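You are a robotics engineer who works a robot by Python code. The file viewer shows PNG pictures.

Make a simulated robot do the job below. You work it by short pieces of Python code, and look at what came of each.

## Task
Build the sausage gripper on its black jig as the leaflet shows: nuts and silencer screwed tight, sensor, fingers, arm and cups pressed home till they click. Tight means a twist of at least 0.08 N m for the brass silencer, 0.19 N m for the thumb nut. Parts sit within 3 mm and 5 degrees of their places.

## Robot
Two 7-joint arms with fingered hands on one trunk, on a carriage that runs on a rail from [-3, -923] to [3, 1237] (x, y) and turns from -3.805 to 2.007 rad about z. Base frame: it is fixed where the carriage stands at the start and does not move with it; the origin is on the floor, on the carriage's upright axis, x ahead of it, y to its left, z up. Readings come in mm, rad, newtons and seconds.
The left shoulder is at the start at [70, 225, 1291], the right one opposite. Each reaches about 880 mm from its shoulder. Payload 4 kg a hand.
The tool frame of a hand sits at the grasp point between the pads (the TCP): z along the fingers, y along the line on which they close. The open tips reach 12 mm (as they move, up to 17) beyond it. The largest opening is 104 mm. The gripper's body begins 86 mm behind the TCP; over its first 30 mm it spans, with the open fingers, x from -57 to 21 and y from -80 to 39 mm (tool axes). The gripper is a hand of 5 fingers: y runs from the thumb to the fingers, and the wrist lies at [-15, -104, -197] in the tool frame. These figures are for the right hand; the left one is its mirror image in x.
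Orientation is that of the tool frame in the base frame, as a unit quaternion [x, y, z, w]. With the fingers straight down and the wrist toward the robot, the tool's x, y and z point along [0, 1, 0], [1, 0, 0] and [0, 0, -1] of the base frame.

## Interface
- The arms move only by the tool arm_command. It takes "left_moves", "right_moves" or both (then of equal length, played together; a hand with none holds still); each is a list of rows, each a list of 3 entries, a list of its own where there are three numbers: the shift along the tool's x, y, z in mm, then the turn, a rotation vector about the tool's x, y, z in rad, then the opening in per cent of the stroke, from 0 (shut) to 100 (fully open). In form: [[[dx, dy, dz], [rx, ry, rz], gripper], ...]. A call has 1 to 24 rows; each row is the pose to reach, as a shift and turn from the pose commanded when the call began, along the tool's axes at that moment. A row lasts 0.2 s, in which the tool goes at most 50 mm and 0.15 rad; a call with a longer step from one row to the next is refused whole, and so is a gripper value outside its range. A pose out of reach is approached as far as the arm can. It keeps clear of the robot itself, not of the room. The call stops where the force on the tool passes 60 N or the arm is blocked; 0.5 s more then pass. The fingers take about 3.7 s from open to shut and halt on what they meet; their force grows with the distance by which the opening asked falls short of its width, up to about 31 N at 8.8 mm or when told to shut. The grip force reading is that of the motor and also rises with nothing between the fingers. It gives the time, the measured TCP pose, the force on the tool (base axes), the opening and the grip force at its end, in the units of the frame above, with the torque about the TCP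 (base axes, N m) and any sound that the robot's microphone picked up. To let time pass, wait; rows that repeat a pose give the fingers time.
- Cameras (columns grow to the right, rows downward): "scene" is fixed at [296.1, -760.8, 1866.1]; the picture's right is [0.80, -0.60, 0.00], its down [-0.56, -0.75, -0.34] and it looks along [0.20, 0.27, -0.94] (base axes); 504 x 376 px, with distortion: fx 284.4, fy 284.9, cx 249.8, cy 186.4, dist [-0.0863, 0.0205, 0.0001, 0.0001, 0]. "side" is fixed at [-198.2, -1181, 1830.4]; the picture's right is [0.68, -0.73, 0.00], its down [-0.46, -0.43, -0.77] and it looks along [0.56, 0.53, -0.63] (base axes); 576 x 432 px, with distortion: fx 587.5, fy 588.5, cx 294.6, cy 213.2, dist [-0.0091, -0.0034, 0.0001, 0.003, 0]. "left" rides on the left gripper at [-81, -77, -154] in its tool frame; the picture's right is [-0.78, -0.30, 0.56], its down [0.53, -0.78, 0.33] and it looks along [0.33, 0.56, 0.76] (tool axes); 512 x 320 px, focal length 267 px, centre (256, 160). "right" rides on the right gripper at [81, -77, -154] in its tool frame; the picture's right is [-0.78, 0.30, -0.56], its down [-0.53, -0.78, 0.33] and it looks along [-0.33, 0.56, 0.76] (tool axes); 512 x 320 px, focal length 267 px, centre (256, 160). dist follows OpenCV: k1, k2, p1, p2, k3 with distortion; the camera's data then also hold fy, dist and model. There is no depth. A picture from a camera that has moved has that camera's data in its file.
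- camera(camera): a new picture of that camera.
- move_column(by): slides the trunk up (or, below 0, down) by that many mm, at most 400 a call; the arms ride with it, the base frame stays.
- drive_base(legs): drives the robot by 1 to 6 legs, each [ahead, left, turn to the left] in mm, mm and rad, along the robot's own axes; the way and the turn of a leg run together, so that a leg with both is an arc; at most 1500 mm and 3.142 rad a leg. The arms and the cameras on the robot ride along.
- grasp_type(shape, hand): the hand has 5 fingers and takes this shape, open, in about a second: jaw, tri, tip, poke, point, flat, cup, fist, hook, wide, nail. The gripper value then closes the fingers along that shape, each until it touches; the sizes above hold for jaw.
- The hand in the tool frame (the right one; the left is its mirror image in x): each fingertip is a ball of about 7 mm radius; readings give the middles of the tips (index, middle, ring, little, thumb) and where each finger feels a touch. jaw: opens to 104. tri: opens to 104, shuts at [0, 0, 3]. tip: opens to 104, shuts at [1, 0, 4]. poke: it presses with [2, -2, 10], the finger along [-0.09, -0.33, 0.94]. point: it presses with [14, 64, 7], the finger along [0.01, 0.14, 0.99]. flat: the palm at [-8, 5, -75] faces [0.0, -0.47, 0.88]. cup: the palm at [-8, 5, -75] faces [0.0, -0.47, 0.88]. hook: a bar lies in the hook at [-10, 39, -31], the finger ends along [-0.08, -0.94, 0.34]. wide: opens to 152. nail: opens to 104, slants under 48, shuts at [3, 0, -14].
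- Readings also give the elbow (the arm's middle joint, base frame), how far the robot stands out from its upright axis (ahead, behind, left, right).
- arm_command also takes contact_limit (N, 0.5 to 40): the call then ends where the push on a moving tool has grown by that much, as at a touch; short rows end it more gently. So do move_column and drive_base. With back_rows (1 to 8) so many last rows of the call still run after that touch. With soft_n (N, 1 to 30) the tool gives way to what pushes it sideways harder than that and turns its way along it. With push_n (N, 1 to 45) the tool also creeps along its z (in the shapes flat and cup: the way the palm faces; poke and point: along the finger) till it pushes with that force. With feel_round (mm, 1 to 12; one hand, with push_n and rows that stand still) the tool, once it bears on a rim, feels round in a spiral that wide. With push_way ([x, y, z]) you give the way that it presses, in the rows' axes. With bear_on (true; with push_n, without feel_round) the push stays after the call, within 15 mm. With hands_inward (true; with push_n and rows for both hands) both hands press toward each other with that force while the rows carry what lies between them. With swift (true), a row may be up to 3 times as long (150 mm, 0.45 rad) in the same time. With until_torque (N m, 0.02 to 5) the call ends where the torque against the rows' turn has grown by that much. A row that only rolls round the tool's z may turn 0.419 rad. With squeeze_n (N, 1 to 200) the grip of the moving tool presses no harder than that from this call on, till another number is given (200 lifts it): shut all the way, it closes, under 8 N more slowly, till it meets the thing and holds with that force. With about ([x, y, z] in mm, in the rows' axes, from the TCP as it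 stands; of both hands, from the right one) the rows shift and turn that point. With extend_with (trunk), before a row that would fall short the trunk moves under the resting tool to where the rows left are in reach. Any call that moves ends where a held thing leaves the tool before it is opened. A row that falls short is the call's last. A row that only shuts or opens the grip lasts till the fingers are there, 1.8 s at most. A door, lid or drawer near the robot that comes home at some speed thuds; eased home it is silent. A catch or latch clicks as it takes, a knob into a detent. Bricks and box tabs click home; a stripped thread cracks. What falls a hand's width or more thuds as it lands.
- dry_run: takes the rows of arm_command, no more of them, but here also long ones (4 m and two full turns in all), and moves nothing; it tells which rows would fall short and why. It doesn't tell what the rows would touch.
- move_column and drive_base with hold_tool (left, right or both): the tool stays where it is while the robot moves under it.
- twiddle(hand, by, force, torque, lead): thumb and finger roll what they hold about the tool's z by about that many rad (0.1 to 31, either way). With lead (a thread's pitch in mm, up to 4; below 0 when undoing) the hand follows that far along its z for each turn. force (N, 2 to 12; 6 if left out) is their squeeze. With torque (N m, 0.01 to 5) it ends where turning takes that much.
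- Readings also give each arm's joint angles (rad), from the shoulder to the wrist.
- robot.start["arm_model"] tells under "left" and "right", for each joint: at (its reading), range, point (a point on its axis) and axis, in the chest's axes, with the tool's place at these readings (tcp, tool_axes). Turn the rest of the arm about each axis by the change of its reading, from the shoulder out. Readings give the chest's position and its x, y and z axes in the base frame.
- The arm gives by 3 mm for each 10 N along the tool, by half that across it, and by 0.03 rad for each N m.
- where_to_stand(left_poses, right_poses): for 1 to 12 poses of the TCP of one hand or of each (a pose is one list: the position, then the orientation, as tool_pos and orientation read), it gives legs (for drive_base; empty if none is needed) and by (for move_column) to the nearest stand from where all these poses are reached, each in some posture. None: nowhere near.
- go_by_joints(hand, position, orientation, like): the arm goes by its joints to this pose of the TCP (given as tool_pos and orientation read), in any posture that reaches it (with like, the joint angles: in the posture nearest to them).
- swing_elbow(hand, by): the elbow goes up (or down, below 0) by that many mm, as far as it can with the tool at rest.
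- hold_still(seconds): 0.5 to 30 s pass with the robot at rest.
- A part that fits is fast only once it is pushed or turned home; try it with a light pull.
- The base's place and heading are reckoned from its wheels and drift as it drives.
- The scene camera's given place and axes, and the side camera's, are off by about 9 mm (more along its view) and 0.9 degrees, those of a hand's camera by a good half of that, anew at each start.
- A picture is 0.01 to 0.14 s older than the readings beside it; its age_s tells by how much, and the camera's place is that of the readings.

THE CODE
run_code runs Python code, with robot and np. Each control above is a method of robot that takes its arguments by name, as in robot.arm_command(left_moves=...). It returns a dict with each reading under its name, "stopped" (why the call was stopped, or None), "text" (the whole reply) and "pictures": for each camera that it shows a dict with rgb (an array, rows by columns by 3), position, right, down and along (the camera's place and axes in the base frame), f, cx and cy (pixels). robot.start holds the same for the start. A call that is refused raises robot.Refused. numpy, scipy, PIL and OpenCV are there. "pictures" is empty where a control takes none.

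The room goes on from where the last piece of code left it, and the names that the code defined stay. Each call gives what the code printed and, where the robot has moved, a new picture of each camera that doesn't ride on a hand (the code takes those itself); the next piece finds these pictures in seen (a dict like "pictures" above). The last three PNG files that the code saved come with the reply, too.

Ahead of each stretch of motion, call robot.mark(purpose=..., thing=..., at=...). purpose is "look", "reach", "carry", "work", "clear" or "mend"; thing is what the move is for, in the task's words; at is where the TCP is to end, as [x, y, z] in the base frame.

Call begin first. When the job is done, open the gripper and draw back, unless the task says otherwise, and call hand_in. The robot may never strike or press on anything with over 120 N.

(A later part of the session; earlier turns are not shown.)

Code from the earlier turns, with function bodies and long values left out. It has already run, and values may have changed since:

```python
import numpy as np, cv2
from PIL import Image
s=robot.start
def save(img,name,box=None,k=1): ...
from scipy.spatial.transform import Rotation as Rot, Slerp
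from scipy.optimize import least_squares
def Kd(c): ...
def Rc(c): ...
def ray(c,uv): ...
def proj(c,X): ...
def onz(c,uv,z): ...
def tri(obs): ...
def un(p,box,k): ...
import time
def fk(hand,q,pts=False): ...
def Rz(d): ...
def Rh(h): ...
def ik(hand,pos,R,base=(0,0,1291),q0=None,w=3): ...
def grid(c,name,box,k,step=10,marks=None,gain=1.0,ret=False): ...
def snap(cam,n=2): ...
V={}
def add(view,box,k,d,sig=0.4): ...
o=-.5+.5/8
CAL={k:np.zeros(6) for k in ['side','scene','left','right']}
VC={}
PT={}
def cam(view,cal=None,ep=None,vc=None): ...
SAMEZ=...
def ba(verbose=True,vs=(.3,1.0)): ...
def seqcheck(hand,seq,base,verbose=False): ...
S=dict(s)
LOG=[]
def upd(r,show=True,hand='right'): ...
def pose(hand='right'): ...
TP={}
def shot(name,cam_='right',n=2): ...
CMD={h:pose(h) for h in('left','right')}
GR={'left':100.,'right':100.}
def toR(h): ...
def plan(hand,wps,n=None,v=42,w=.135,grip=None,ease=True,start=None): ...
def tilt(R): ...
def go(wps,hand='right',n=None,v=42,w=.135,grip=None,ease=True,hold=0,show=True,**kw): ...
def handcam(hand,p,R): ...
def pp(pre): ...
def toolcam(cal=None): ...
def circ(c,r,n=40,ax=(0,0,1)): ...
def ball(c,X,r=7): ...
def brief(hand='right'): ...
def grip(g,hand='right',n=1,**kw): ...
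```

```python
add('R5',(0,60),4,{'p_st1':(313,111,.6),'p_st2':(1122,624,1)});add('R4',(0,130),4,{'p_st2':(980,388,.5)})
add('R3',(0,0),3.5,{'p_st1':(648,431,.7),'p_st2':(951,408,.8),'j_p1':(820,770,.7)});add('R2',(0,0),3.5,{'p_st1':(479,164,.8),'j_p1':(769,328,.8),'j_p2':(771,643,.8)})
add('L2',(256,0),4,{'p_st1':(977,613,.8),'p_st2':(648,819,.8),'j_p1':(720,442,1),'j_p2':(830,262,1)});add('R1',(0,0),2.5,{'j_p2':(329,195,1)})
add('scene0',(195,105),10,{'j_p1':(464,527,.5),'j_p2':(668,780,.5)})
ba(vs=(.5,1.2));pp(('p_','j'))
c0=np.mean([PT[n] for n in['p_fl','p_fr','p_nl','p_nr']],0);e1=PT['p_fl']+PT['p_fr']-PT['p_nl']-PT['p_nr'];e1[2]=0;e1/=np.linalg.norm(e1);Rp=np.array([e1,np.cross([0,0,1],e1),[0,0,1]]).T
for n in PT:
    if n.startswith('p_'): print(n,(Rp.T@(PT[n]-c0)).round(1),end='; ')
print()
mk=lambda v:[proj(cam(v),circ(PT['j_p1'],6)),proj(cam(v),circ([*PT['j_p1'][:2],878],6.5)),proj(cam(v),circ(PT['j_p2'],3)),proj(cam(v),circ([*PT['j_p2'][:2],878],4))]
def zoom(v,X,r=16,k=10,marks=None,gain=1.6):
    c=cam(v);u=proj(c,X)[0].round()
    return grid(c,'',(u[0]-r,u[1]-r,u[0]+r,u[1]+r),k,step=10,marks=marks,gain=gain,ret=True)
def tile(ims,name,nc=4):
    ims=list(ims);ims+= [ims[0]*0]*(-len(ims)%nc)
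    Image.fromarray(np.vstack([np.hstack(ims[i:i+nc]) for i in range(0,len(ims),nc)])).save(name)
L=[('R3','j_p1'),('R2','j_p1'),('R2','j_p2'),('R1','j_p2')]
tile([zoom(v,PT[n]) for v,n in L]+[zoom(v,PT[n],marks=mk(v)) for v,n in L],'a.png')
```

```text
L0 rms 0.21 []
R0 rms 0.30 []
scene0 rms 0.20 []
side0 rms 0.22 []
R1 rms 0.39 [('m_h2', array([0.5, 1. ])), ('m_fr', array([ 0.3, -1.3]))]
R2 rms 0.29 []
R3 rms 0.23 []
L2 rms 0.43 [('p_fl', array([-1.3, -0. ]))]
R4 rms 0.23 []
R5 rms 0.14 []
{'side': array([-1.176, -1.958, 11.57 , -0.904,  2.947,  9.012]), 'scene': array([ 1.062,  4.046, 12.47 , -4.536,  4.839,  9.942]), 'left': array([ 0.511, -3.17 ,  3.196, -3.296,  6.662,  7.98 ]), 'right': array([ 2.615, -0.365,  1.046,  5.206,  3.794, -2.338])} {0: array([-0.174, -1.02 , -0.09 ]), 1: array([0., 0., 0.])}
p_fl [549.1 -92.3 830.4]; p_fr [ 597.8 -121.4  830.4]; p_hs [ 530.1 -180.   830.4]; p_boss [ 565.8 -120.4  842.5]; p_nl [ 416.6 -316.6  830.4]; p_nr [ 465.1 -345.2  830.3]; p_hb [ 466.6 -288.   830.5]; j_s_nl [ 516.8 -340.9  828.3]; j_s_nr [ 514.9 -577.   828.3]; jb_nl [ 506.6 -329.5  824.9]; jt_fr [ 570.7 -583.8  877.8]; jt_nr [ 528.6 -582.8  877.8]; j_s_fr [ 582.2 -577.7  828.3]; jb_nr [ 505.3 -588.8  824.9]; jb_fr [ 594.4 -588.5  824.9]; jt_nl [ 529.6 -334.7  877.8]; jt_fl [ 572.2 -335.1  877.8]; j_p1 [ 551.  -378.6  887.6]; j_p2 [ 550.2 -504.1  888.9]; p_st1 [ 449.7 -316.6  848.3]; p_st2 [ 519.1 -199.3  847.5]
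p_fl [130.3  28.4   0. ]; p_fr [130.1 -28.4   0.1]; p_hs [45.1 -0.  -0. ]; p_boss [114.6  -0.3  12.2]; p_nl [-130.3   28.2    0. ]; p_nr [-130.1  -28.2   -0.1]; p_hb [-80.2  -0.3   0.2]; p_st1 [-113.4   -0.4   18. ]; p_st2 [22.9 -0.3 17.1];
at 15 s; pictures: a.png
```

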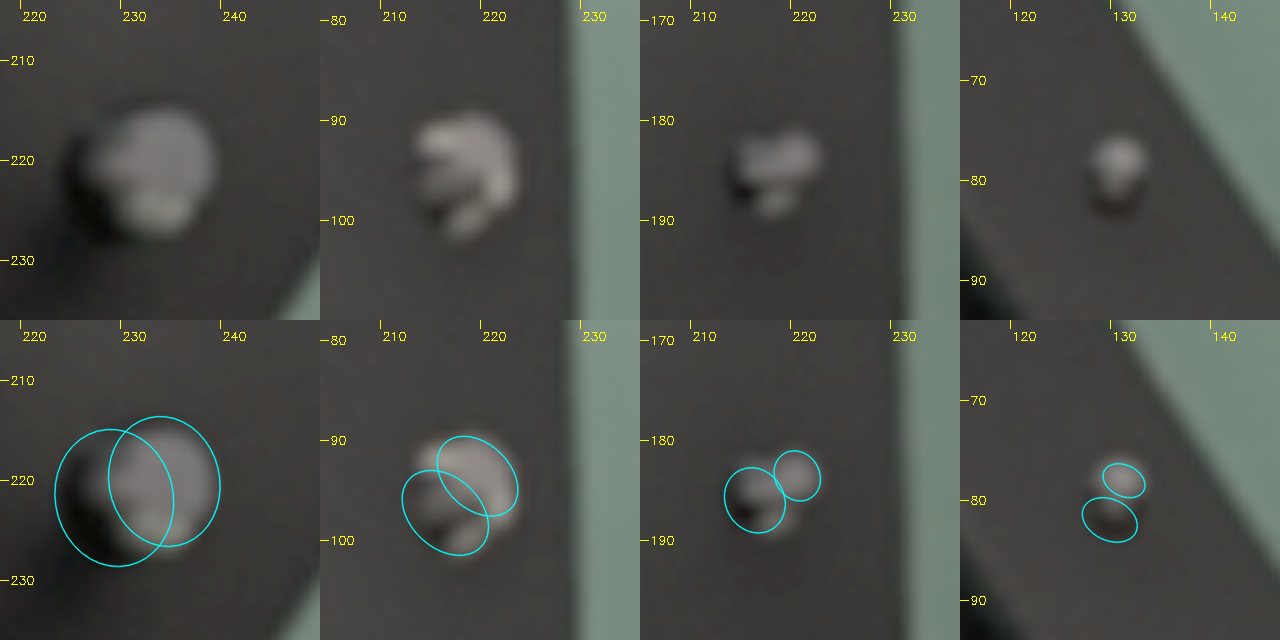

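```python
from scipy.ndimage import map_coordinates,gaussian_filter1d
def seg(a,b,n=12):
    a=np.array(a,float);b=np.array(b,float);return a+np.linspace(0,1,n)[:,None]*(b-a)
def findedges(img,uv,nrm,rng,sign=0):
    t=np.arange(-rng-1,rng+1.01,.25);P=uv[:,None,:]+t[None,:,None]*nrm[:,None,:]
    pr=np.stack([map_coordinates(img[:,:,k].astype(float),[P[...,1],P[...,0]],order=3,mode='nearest') for k in range(3)],-1)
    g=gaussian_filter1d(pr,2,axis=1,order=1,mode='nearest')*4
    m=np.linalg.norm(g,axis=-1) if sign==0 else np.maximum(sign*g.sum(-1)/1.73,0)
    i=np.argmax(m[:,4:-4],1)+4;j=np.arange(len(i));a,b,c=m[j,i-1],m[j,i],m[j,i+1]
    ok=(b>=a)&(b>=c);den=np.minimum(a-2*b+c,-1e-6);off=t[i]+.25*np.clip(.5*(a-c)/den,-1,1)
    H,W=img.shape[:2];ok&=(uv[:,0]>3)&(uv[:,0]<W-4)&(uv[:,1]>3)&(uv[:,1]<H-4)
    return off,b*ok
def fitedges(items,R,t,sig=(3,3,3,.03,.03,.03),rngs=(4,2,1.5),thr=6,pts=None,extra=None):
    # items: (camera, [curves in object frame]); pts: (camera, X_obj, uv, sigma)
    x=np.zeros(6);T=lambda x,X:np.asarray(X,float)@(Rot.from_rotvec(x[3:]).as_matrix()@R).T+t+x[:3]
    for rng in rngs:
        D=[]
        for c,cvs in items:
            if not len(cvs): continue
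            uv=[proj(c,T(x,cu)) for cu in cvs];tg=np.vstack([np.gradient(u,axis=0) for u in uv]);uv=np.vstack(uv);X=np.vstack(cvs)
            nr=tg[:,::-1]*[1,-1];nr/=np.linalg.norm(nr,axis=1)[:,None]
            off,m=findedges(c['rgb'],uv,nr,rng);k=m>thr
            if k.any():D.append((c,X[k],(uv+off[:,None]*nr)[k],nr[k]))
        def res(x): return np.concatenate([((proj(c,T(x,X))-u)*n).sum(1) for c,X,u,n in D]+[np.zeros(1)])
        def f(x):
            z=res(x)/.5;r=[z/(1+z**2)**.35,x/np.array(sig)]
            for c,X,u,sg in pts or []: r.append((proj(c,T(x,X))[0]-u)/sg)
            if extra: r.append(extra(Rot.from_rotvec(x[3:]).as_matrix()@R,t+x[:3]))
            return np.concatenate(r)
        o=least_squares(f,x);x=o.x
    e=res(x);sd=np.sqrt(np.diag(np.linalg.inv(o.jac.T@o.jac)))
    print('fit n',len(e),'mad %.2f'%np.median(abs(e)),'t',(t+x[:3]).round(2),'drot deg',np.degrees(x[3:]).round(2),'sd',sd[:3].round(2),np.degrees(sd[3:]).round(2))
    return Rot.from_rotvec(x[3:]).as_matrix()@R,t+x[:3]
def over(c,cvs,R,t): return [proj(c,np.asarray(cu)@R.T+t) for cu in cvs]
W=28.15;HL=130.15
plc=[seg((-125,-W,0),(-5,-W,0),25),seg((-125,W,0),(-5,W,0),25),seg((-HL,-24,0),(-HL,24,0)),circ((-80,0,0),6.7,24),seg((100,-W,0),(125,-W,0),8),seg((HL,-26,0),(HL,-12,0),6)]
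tc=toolcam();R0p=np.array([[-1,0,0],[0,1,0],[0,0,-1.]]).T
for v in ['R5','R6','R7']:
    c=dict(tc);c['rgb']=V[v]['rgb']
    Rg,tg=fitedges([(c,plc)],R0p,np.array([8,1.,1.]),rngs=(6,4,2,1.5))
grid(V['R7'],'a.png',(0,50,380,320),3,step=20,marks=over(c,plc+[circ((-113.3,0,17.5),3),circ((23,0,17.5),3),seg((-130,-28,-8),(0,-28,-8)),seg((-130,-28,-10),(0,-28,-10))],Rg,tg),gain=1.3)
```

```text
fit n 101 mad 0.11 t [7.48 1.01 0.98] drot deg [-0.25 -0.13  0.16] sd [0.16 0.1  0.16] [0.28 0.15 0.07]
fit n 101 mad 0.09 t [7.62 1.83 1.08] drot deg [-0.63 -0.37  1.04] sd [0.16 0.1  0.16] [0.27 0.15 0.07]
fit n 97 mad 0.15 t [8.28 2.1  1.87] drot deg [-0.76 -1.74  2.76] sd [0.17 0.11 0.17] [0.27 0.15 0.07]
at 15 s; pictures: a.png
```

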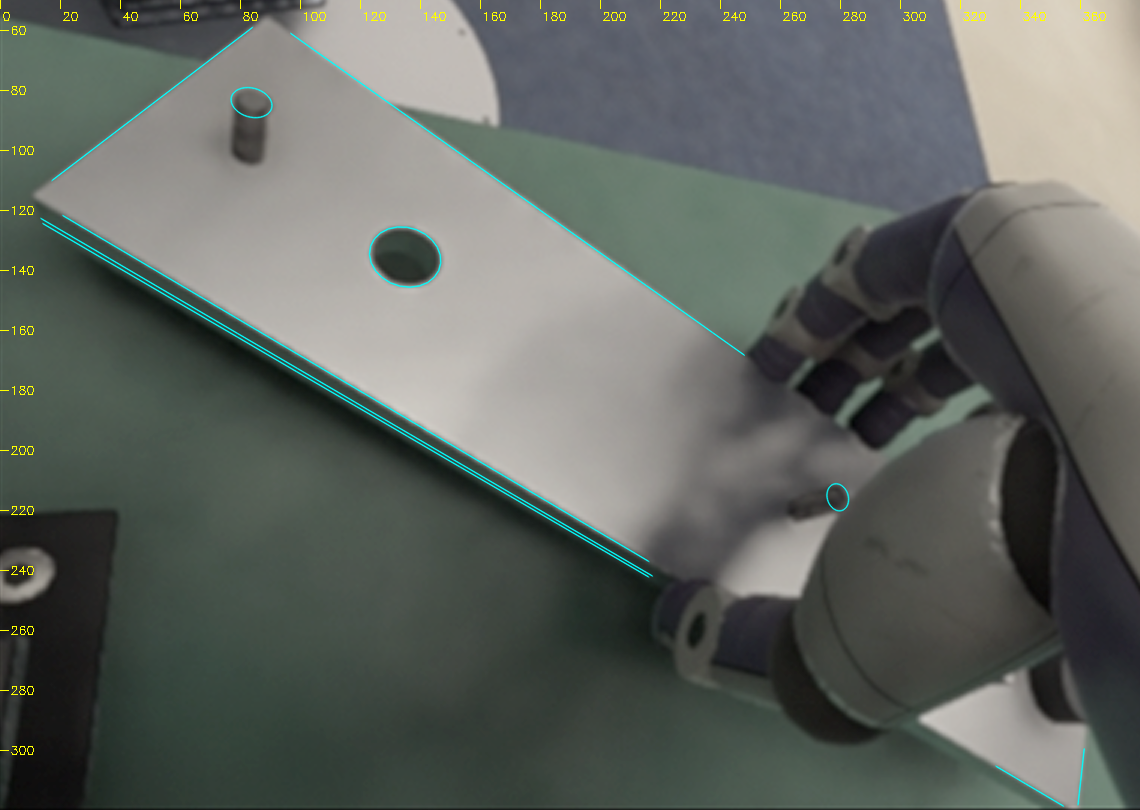

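```python
def toolfor(Ro,to,Rg,tg):
    R=Ro@Rg.T;return np.array(to,float)-R@tg,R
RJ=Rz(-90.3);TJ=np.array([550.45,-459.0,887.8])
p,R=toolfor(RJ,TJ+[0,0,32],Rg,tg);print(p,tilt(R))
wps=[((513,-222,905),135),((532,-340,935),70),(p,R)]
rows,_,_=plan('right',wps);print(len(rows),robot.dry_run(right_moves=rows[:24])['text'])
if len(rows)<=24:
    go(wps);print(S['right_joint angles'],S['right_elbow'],S['chest position'])
    shot('R8');shot('L8','left')
    c=dict(tc);c['rgb']=V['R8']['rgb'];Rg,tg=fitedges([(c,plc)],Rg,tg,rngs=(8,6,4,2,1.5))
    grid(V['R8'],'a.png',(0,0,512,320),2.7,step=20,marks=over(c,plc,Rg,tg),gain=1.3)
    grid(V['L8'],'b.png',(380,10,512,170),6,step=20,gain=1.2)
```

```text
[ 548.73  -467.416  921.442] (np.float64(2.47), array([1.73, 0.8 ]))
19 every row is in reach
right fingertips at the last pose, as now bent (base frame): [[582.0, -461.0, 916.0], [583.0, -478.0, 916.0], [584.0, -494.0, 919.0], [580.0, -509.0, 931.0], [518.0, -468.0, 918.0]]
t 19.7 pos [ 549.9 -467.8  919.8] hd 2.28 [1.93 0.85] F [0.9, 0.0, -5.2] M [0.0, 0.01, 0.03] open 43.8 gf 30.5 stop  {'touch': [[5.8, 30.3, 3.9], [-10.8, 29.9, 4.0], [-27.8, 29.8, -1.1], None, [-1.0, -26.1, 2.5]]}
[-0.314, 0.6, 0.269, 2.213, 0.36, -1.382, 0.602] [200.5, -669.6, 1022.7] [-0.6, -299.8, 1292.3]
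fit n 100 mad 0.14 t [7.08 1.61 1.85] drot deg [ 0.3   0.24 -2.51] sd [0.15 0.1  0.17] [0.28 0.15 0.07]
at 20 s; pictures: scene, side, a.png, b.png
```

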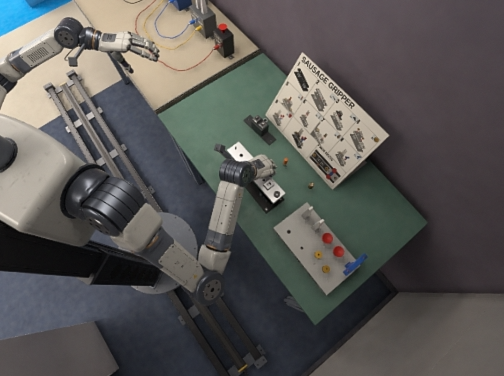

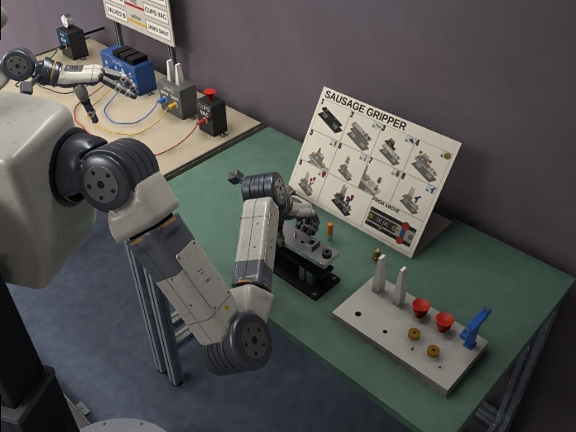

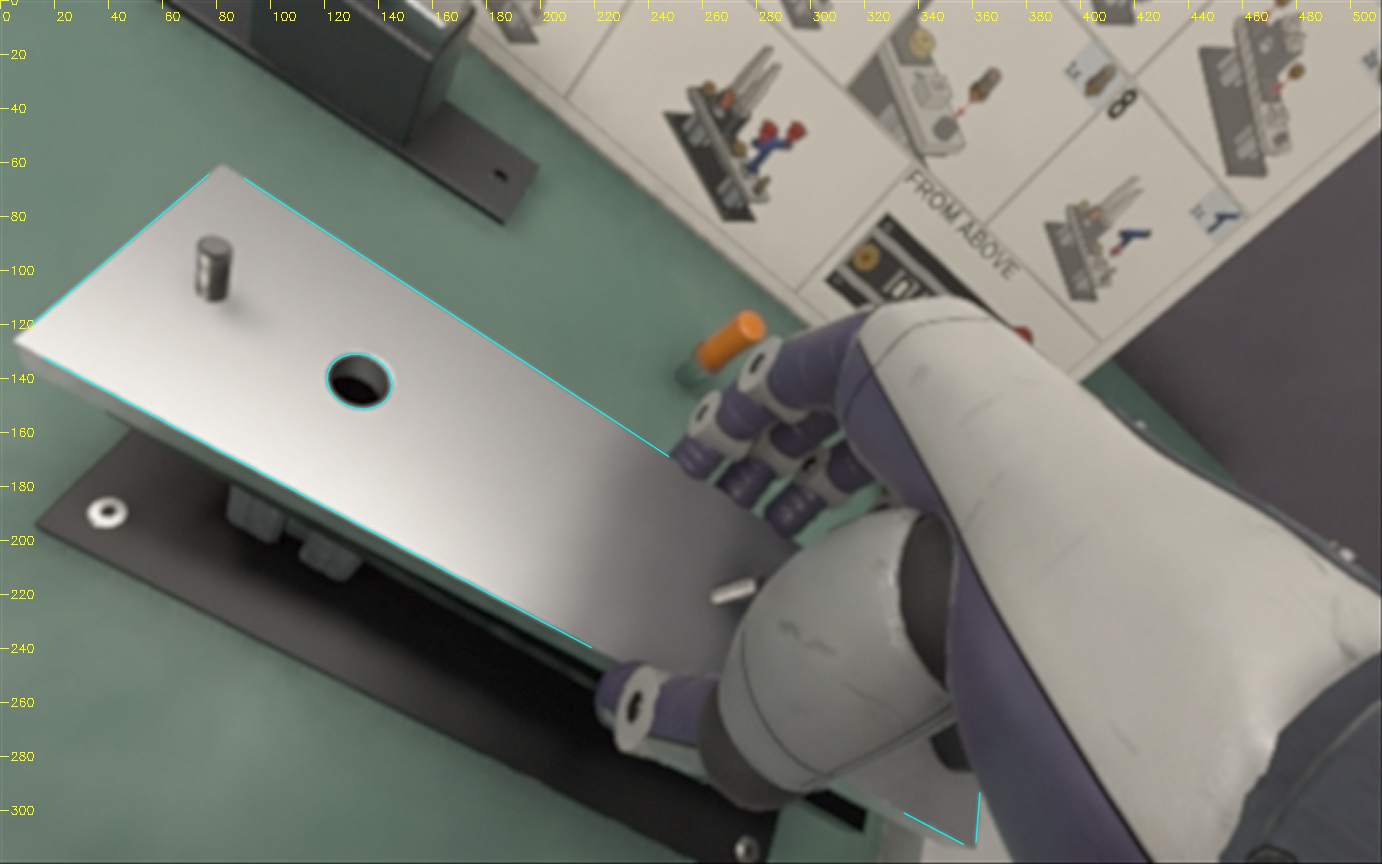

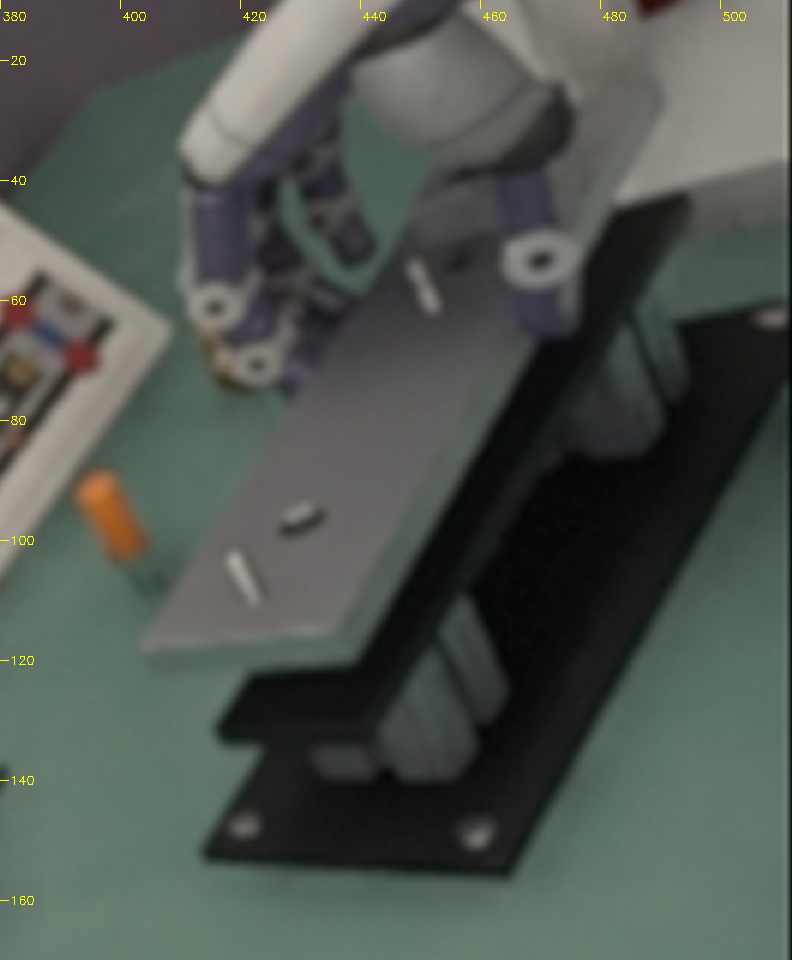

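```python
add('R8',(0,0),2.7,{'jb_nl':(34,523,.6),'j_s_nl':(108,511,.7),'j_s_nr':(748,849,.8),'m_h2':(501,175),'m_nr':(503,221,.6),'m_fr':(540,166),'jt_nr':(867,829,1)})
ba(vs=(.5,1.2));pp(('j',));print(VC['R8'])
def toolworld(v):
    c=cam(v);t=toolcam();R=Rc(c)@Rc(t).T;return c['position']-R@t['position'],R
def held(v,cvs,Rg,tg,**kw):
    c=toolcam();c['rgb']=V[v]['rgb'];return fitedges([(c,cvs)],Rg,tg,**kw)
Rg,tg=held('R8',plc,Rg,tg)
pw,Rw=toolworld('R8');print(pw,tilt(Rw),'cmd',CMD['right'][0],tilt(CMD['right'][1]))
def eul(R): return Rot.from_matrix(R).as_euler('zyx',degrees=True).round(2)
print('plate',pw+Rw@tg,eul(Rw@Rg))
```

```text
L0 rms 0.21 []
R0 rms 0.33 []
scene0 rms 0.19 []
side0 rms 0.22 []
R1 rms 0.40 [('m_h2', array([0.6, 1.2])), ('m_fr', array([ 0.4, -1.1]))]
R2 rms 0.29 []
R3 rms 0.22 []
L2 rms 0.43 [('p_fl', array([-1.3,  0. ]))]
R4 rms 0.22 []
R5 rms 0.16 []
R8 rms 0.35 []
{'side': array([ 0.554, -2.811, 12.464, -0.988,  1.24 ,  7.794]), 'scene': array([ 1.836,  3.294, 12.824, -4.533,  3.764,  8.082]), 'left': array([ 0.595, -3.062,  2.709, -3.948,  5.592,  7.134]), 'right': array([ 3.438, -0.651,  1.401,  6.965,  2.748, -3.563])} {0: array([-0.636, -0.64 , -0.094]), 1: array([0., 0., 0.])}
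j_s_nl [ 516.6 -340.1  828.6]; j_s_nr [ 515.5 -576.1  828.6]; jb_nl [ 506.3 -328.7  825.5]; jt_fr [ 571.  -582.9  878.4]; jt_nr [ 529.  -582.3  878.5]; j_s_fr [ 582.6 -576.7  828.6]; jb_nr [ 505.7 -588.1  825.5]; jb_fr [ 594.6 -587.6  825.5]; jt_nl [ 529.4 -334.1  878.4]; jt_fl [ 571.9 -334.4  878.5]; j_p1 [ 550.9 -377.8  888.1]; j_p2 [ 550.4 -503.3  889.5]
[ 0.152 -0.179 -0.07  -0.251 -0.295 -0.05 ]
fit n 100 mad 0.13 t [6.72 2.49 1.56] drot deg [ 0.02  0.06 -0.14] sd [0.15 0.1  0.17] [0.28 0.15 0.06]
[ 550.057 -465.74   918.214] (np.float64(2.34), array([1.93, 0.86])) cmd [ 548.73  -467.416  921.442] (np.float64(2.47), array([1.73, 0.8 ]))
plate [ 552.248 -458.874  916.851] [-87.78   0.32   0.52]
at 20 s; pictures: none, as the robot has not moved
```

```python
vs_=[v for v in TP if v[0]=='R']
cin=np.array([TP[v][1].T@(V[v]['position']-TP[v][0]) for v in vs_]);print(cin.round(1).tolist(),cin.mean(0))
CT_p=np.array([80.7,-76.9,-154.2])
def corr(Rcur,tcur,Rt,tt,hand='right'):
    p,R=CMD[hand];D=Rt@Rcur.T;return D@(p-tcur)+tt,D@R
RJ=Rz(-90.2);TJ=np.array([550.6,-458.1,888.4])
p,R=corr(Rw@Rg,pw+Rw@tg,RJ,TJ+[0,0,14])
go([(p,R)],n=4)
shot('R9');Rg,tg=held('R9',plc,Rg,tg,rngs=(6,4,2,1.5))
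pw,Rw=toolworld('R9');print(pw,'cmd',CMD['right'][0]);print('plate',pw+Rw@tg,eul(Rw@Rg))
c=cam('R9')
grid(V['R9'],'a.png',(0,30,380,320),3.6,step=20,marks=over(toolcam(),plc,Rg,tg)+[proj(c,PT[n]) for n in PT if n[0] in 'jm' or n[:4]=='leaf'],gain=1.3)
```

```text
[[80.3, -76.8, -154.6], [80.0, -75.9, -154.5], [79.4, -76.7, -153.7], [79.5, -77.8, -155.0], [81.1, -77.7, -152.4], [80.4, -78.5, -152.9], [81.4, -77.4, -154.2], [81.9, -76.7, -152.9]] [  80.496  -77.186 -153.762]
t 20.9 pos [ 547.7 -468.   905.1] hd 0.0 [1.13 0.32] F [-0.6, 1.1, -4.8] M [-0.07, 0.0, -0.01] open 43.8 gf 31.1 stop  {'touch': [[7.1, 30.2, 4.3], [-10.5, 30.0, 3.6], [-27.8, 30.9, -0.8], None, [-1.3, -26.2, 3.1]]}
fit n 100 mad 0.11 t [7.78 2.39 1.85] drot deg [-0.21 -0.22  0.04] sd [0.14 0.1  0.17] [0.27 0.14 0.06]
[ 547.548 -465.302  905.254] cmd [ 546.701 -466.443  907.048]
plate [ 549.911 -457.483  903.559] [-90.07  -0.3   -0.41]
at 21 s; pictures: scene, side, a.png
```

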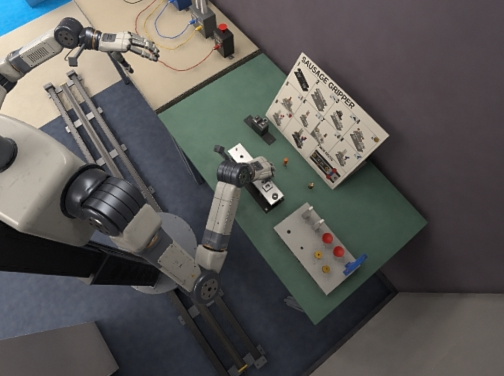

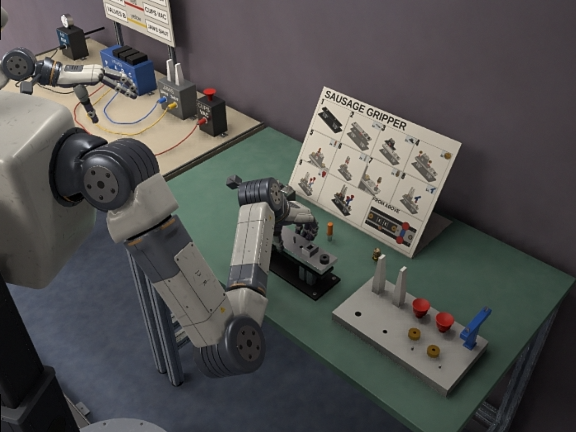

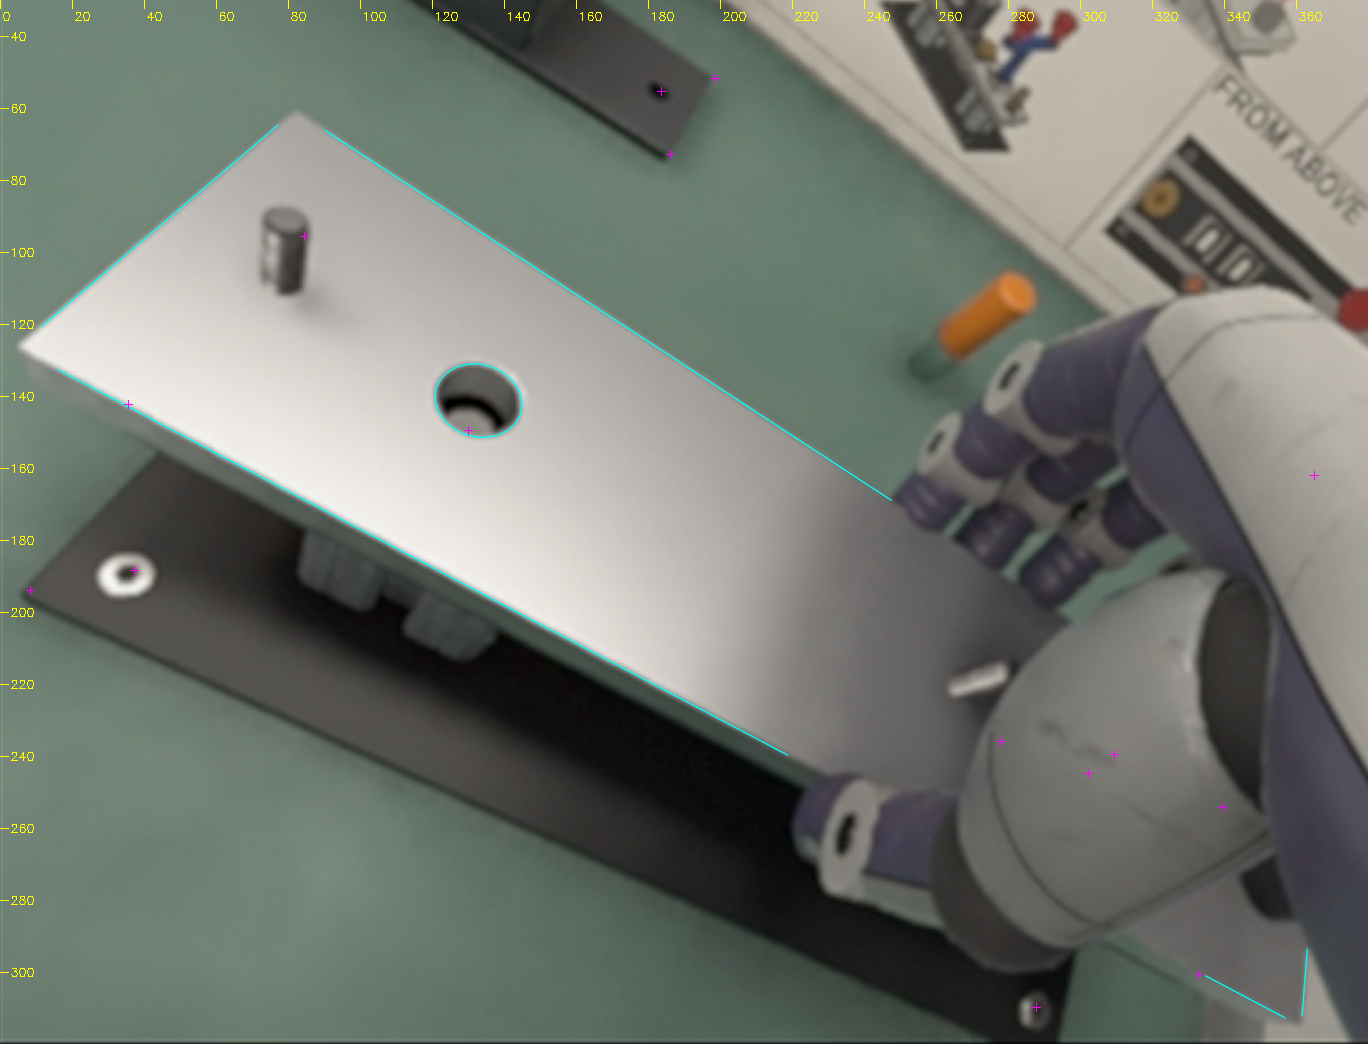

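```python
add('R9',(0,30),3.6,{'jb_nl':(21,594,.6),'j_s_nl':(127,573,.6),'j_s_nr':(1038,1009,.8),'m_h2':(658,91),'m_nr':(669,155,.6),'m_fr':(715,77),'j_p1':(467,429,.8)})
t0=time.time();ba(False,vs=(.6,1.2));pp(('j',));print(VC['R9'],CAL['right'],time.time()-t0)
Rg,tg=held('R9',plc,Rg,tg)
pw,Rw=toolworld('R9');print(pw,'cmd',CMD['right'][0]);print('plate',pw+Rw@tg,eul(Rw@Rg))
print('holes',pw+Rw@(tg+Rg@[-80.1,0,-10]),pw+Rw@(tg+Rg@[45.1,0,-10]))
```

```text
j_s_nl [ 516.4 -339.9  828.8]; j_s_nr [ 515.5 -575.8  828.7]; jb_nl [ 506.  -328.5  825.6]; jt_fr [ 570.9 -582.5  878.5]; jt_nr [ 529.  -582.   878.5]; j_s_fr [ 582.5 -576.3  828.8]; jb_nr [ 505.7 -587.7  825.6]; jb_fr [ 594.5 -587.2  825.6]; jt_nl [ 529.2 -333.9  878.5]; jt_fl [ 571.7 -334.2  878.6]; j_p1 [ 550.9 -377.8  888.6]; j_p2 [ 550.2 -503.   889.6]
[ 0.454 -0.148 -0.466 -0.034 -0.291 -0.221] [ 3.425 -0.803  1.773  7.316  2.419 -3.72 ] 2.700883626937866
fit n 100 mad 0.11 t [7.83 2.75 2.11] drot deg [-0.02  0.01 -0.02] sd [0.14 0.1  0.17] [0.27 0.14 0.06]
[ 548.032 -465.472  904.811] cmd [ 546.701 -466.443  907.048]
plate [ 550.756 -457.596  902.854] [-90.06  -0.34  -0.4 ]
holes [ 550.897 -377.568  892.296] [ 550.769 -502.765  893.169]
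at 21 s; pictures: none, as the robot has not moved
```

```python
RJ=Rz(-90.2);TJ=np.array([550.5,-457.8,888.5])
p,R=corr(Rw@Rg,pw+Rw@tg,RJ,TJ+[0,0,-4])
go([(p,R)],v=2,ease=False,contact_limit=7)
shot('R10');Rg,tg=held('R10',plc,Rg,tg,rngs=(6,4,2,1.5))
pw,Rw=toolworld('R10');print('plate',pw+Rw@tg,eul(Rw@Rg))
shot('L10','left')
grid(V['R10'],'a.png',(0,30,380,320),2.5,step=20,gain=1.3)
grid(V['L10'],'b.png',(380,10,512,170),5,step=20,gain=1.2)
```

```text
t 23.6 pos [ 545.9 -467.   892.2] hd 0.17 [1.46 0.49] F [0.3, -0.5, -1.5] M [-0.01, -0.01, 0.05] open 43.9 gf 31.5 stop stopped in row 10 (right hand): the force on the tool changed by as much as was asked {'touch': [[5.8, 30.3, 4.0], [-10.9, 30.1, 2.4], [-27.9, 30.1, -0.7], None, [0.2, -26.3, 3.2]]}
fit n 95 mad 0.07 t [8.02 2.48 1.28] drot deg [ 0.27 -0.01  0.83] sd [0.16 0.12 0.16] [0.28 0.15 0.09]
plate [ 549.218 -457.963  890.089] [-90.81   0.07  -0.16]
at 24 s; pictures: scene, side, a.png, b.png
```

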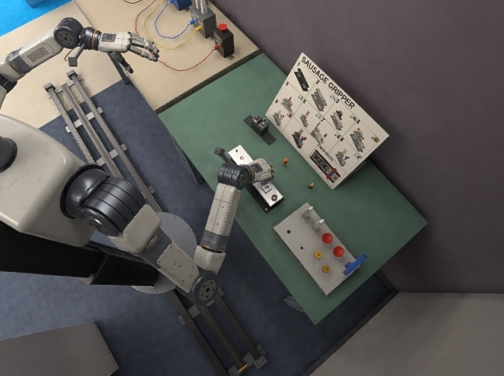

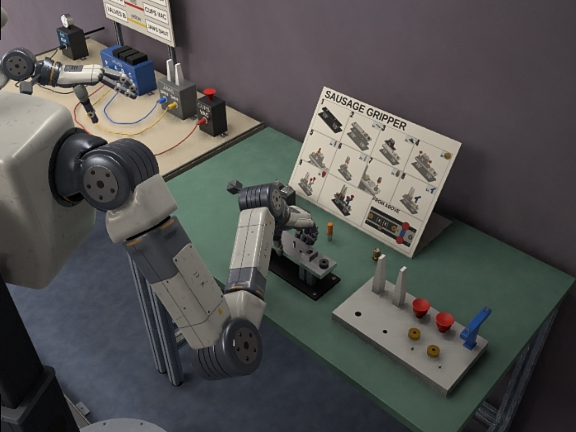

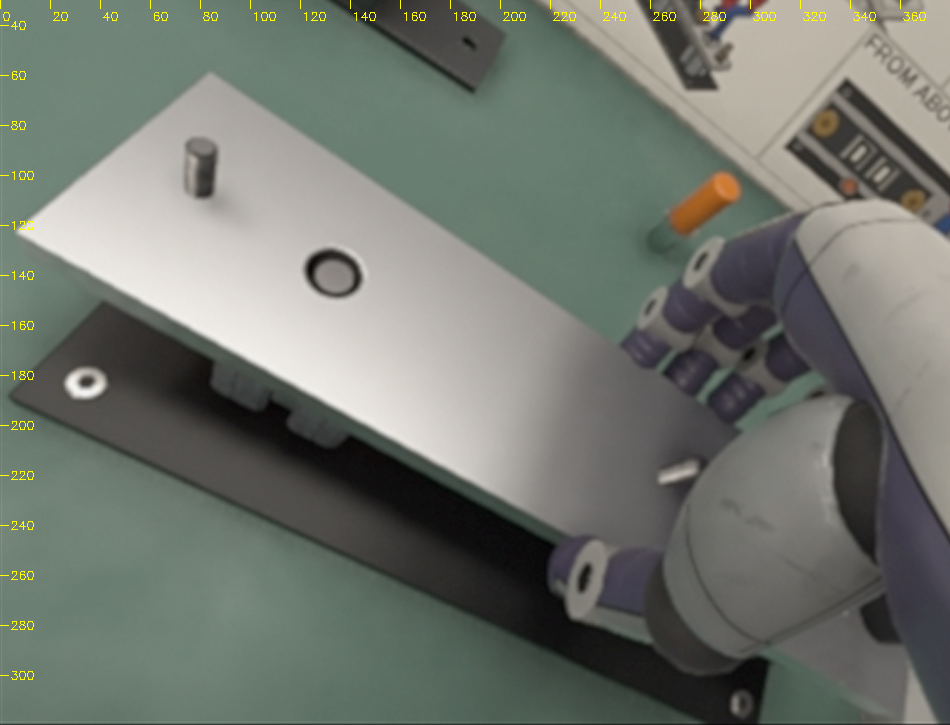

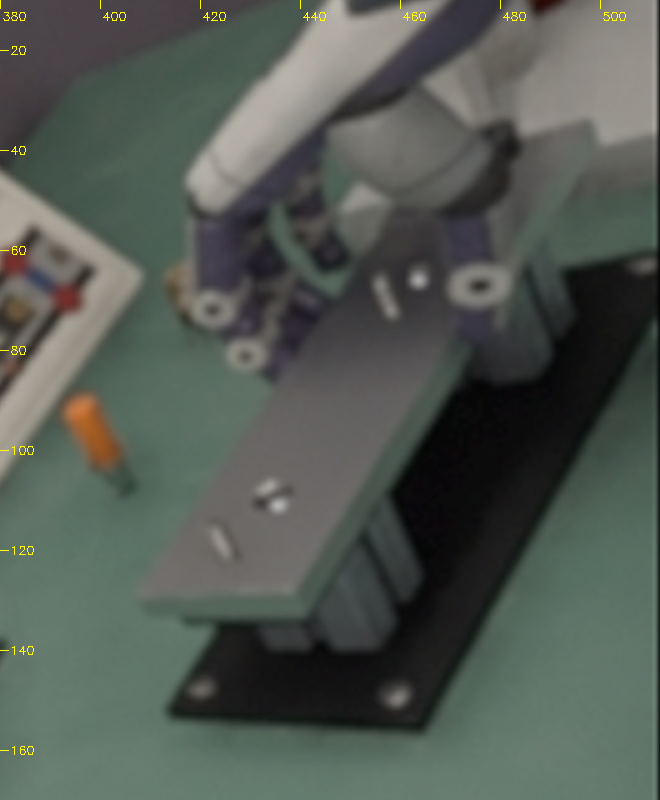

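```python
robot.mark(purpose='clear',thing='base plate',at=[560,-455,950])
grip(75)
robot.mark(purpose='reach',thing='gripper body',at=[707,-291,865])
p0=CMD['right'][0]
go([(p0+[2,2,40],-2),((640,-385,985),-25)],grip=100)
upd(robot.grasp_type(shape='tri',hand='right'),False);brief();print(S['right_fingertips'],S['right_joint angles'])
shot('R11');shot('L11','left')
grid(V['R11'],'a.png',(0,0,512,320),3,step=20,gain=1.1)
rows,_,_=plan('right',[((707,-291,930),-85),((707,-291,865),-85)]);print(robot.dry_run(right_moves=rows)['text'])
```

```text
t 24.9 pos [ 545.7 -466.6  893.4] hd 0.17 [1.46 0.49] F [0.7, -0.6, -0.4] M [0.0, -0.02, 0.0] open 79.6 gf 0.0 stop  {'mean force': [0.21, -0.38, -0.25]}
tips [[5.8, 45.5, 3.8], [-11.1, 47.2, 3.3], [-28.3, 47.1, -0.6], [-42.4, 48.6, -14.0], [0.4, -46.6, 2.7]]
t 26.6 pos [ 639.  -386.8  985.7] hd -24.91 [0. 0.] F [-0.5, 0.2, -0.8] M [-0.01, -0.02, 0.03] open 98.2 gf 0.1 stop  {}
t 27.5 pos [ 638.9 -386.7  985.5] hd -24.81 [-0.03 -0.16] F [-0.6, -0.7, -0.1] M [0.0, 0.0, -0.04] open 98.2 gf 0.0 stop  {}
[[8.6, 55.9, 3.8], [-8.8, 59.0, 4.1], [-24.2, -8.4, -50.4], [-36.6, -8.9, -55.8], [-0.1, -59.0, 3.1]] [0.337, 0.443, -0.091, 1.951, -0.068, -1.874, 0.918]
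every row is in reach
right fingertips at the last pose, as now bent (base frame): [[720.0, -346.0, 861.0], [703.0, -351.0, 861.0], [682.0, -285.0, 916.0], [670.0, -285.0, 921.0], [702.0, -233.0, 863.0]]
at 28 s; pictures: scene, side, a.png
```

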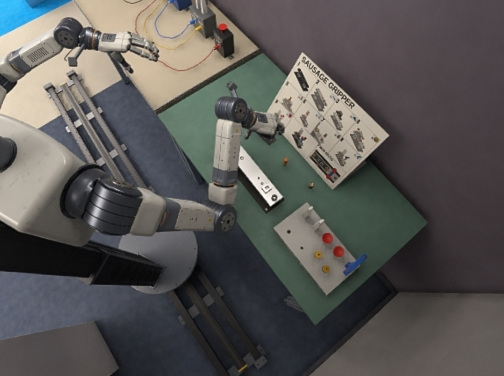

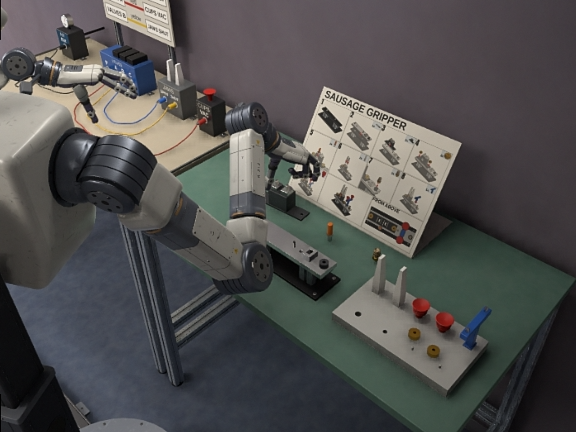

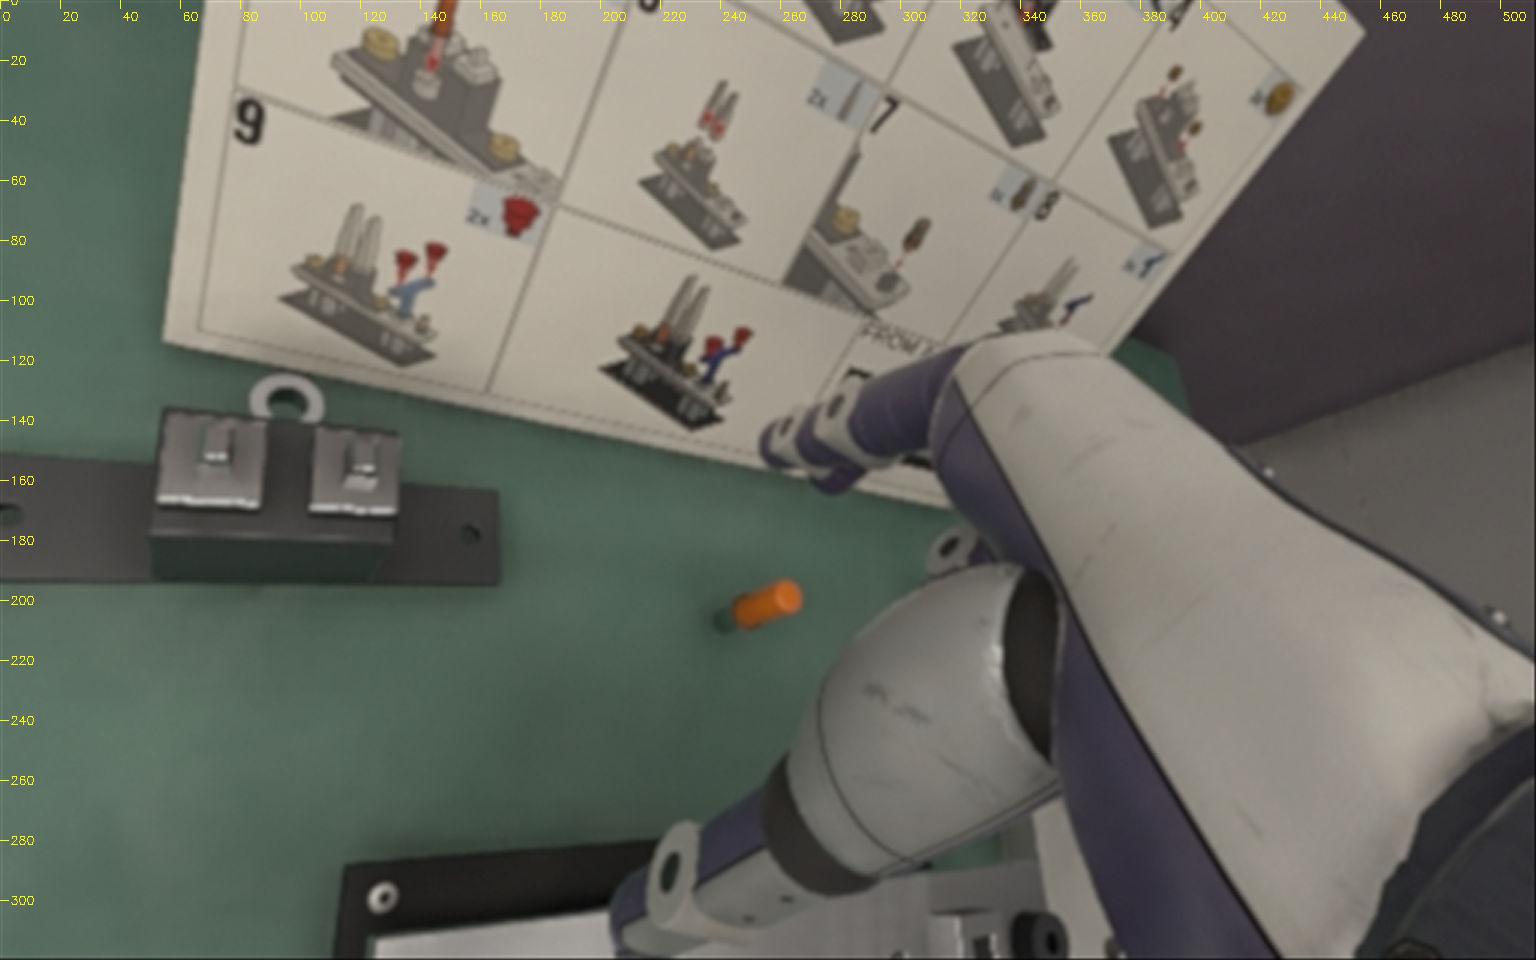

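```python
add('R11',(0,0),3,{'leaf_bl':(163,342),'leaf_tr':(1366,33),'m_h2':(470.5,533.5),'m_nr':(500,584),'m_fr':(498,490),'m_ring':(287.5,402),'mb_nl':(150,532,.7),'mb_nr':(395,542,.7),'mb_fl':(163,407,.7),'mb_fr':(402,430,.7),'sen_top':(787,596),'j_s_fl':(384,897.5,.6),'jb_fl':(345,866,.7)})
add('L0',(370,90),6,{'mb_fl':(245,325),'mb_nl':(349,430),'mb_nr':(585,272),'mb_fr':(468,174)},.7)
add('side0',(180+o,170+o),8,{'mb_nl':(706,158),'mb_nr':(850,220),'mb_fr':(922,170),'sen_top':(1202,431)},.6)
add('R9',(0,30),3.6,{'sen_top':(1016,294)});add('R8',(0,0),2.7,{'sen_top':(752,327)});add('R1',(0,0),2.5,{'sen_top':(468,137)});add('scene0',(195,105),10,{'sen_top':(905,540)})
add('L2',(256,0),4,{'j_s_fl':(661,592,.6),'jb_fl':(632,609,.6)})
SAMEZ+= [['mb_nl','mb_nr','mb_fl','mb_fr']];SAMEZ[2].append('jb_fl');SAMEZ[4].append('j_s_fl')
ba(False,vs=(.6,1.2));pp(('m','sen','leaf','j_p'));print(CAL['right'])
def frame2(a,b):
    e=b-a;e[2]=0;e/=np.linalg.norm(e);return np.array([e,np.cross([0,0,1],e),[0,0,1]]).T,(a+b)/2
Rm,tm=frame2(PT['m_h2'],PT['m_h1']);print(eul(Rm),tm)
for n in PT:
    if n.startswith('m'): print(n,(Rm.T@(PT[n]-tm)).round(1),end='; ')
def leaf(v,u0,u1,v0,v1,k):
    a,b,d=PT['leaf_tl'],PT['leaf_tr'],PT['leaf_bl'];nu,nv=int((u1-u0)*420*k),int((v1-v0)*297*k)
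    U,Vv=np.meshgrid(np.linspace(u0,u1,nu),np.linspace(v0,v1,nv));X=a+U.reshape(-1,1)*(b-a)+Vv.reshape(-1,1)*(d-a)
    m=proj(cam(v),X).reshape(nv,nu,2).astype(np.float32)
    im=V[v]['rgb'].astype(np.float32);im=np.clip(im+1.2*(im-cv2.GaussianBlur(im,(0,0),1.1)),0,255).astype(np.uint8)
    return cv2.remap(im,m[...,0],m[...,1],cv2.INTER_CUBIC)
Image.fromarray(leaf('R11',0,.62,.38,.98,5)).save('a.png')
Image.fromarray(leaf('R8',.25,1,.38,.98,4.4)).save('b.png')
```

```text
leaf_bl [ 768.6 -249.   822.6]; m_h1 [ 700.  -223.2  824.1]; m_h2 [ 712.  -358.8  824.2]; m_nl [ 678.5 -214.   824.1]; m_fl [ 717.8 -210.3  824.1]; m_nr [ 692.6 -372.2  824. ]; m_fr [ 732.3 -369.   824. ]; m_ring [ 735.7 -288.4  863. ]; leaf_br [ 768.6 -671.3  822.6]; leaf_tl [ 918.5 -251.6 1085.1]; leaf_tr [ 916.7 -671.5 1085.1]; j_p1 [ 551.1 -378.2  888.5]; j_p2 [ 550.2 -503.6  889.5]; mb_fl [ 721.7 -258.2  874. ]; mb_nl [ 684.1 -261.9  874. ]; mb_nr [ 689.6 -323.6  874. ]; mb_fr [ 727.7 -321.5  874. ]; sen_top [ 685.3 -477.5  873.4]
[ 3.272 -0.577  1.31   6.483  3.292 -2.756]
[95.06  0.   -0.  ] [ 705.999 -291.004  824.166]
m_h1 [68.  0. -0.]; m_h2 [-68.   0.   0.]; m_nl [79.1 20.6 -0.1]; m_fl [ 79.4 -18.8  -0.1]; m_nr [-79.7  20.5  -0.1]; m_fr [-80.  -19.3  -0.2]; m_ring [ -0.  -29.9  38.8]; mb_fl [ 31.3 -18.5  49.8]; mb_nl [30.9 19.2 49.8]; mb_nr [-31.   19.2  49.9]; mb_fr [-32.3 -19.   49.8];
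at 28 s; pictures: a.png, b.png
```

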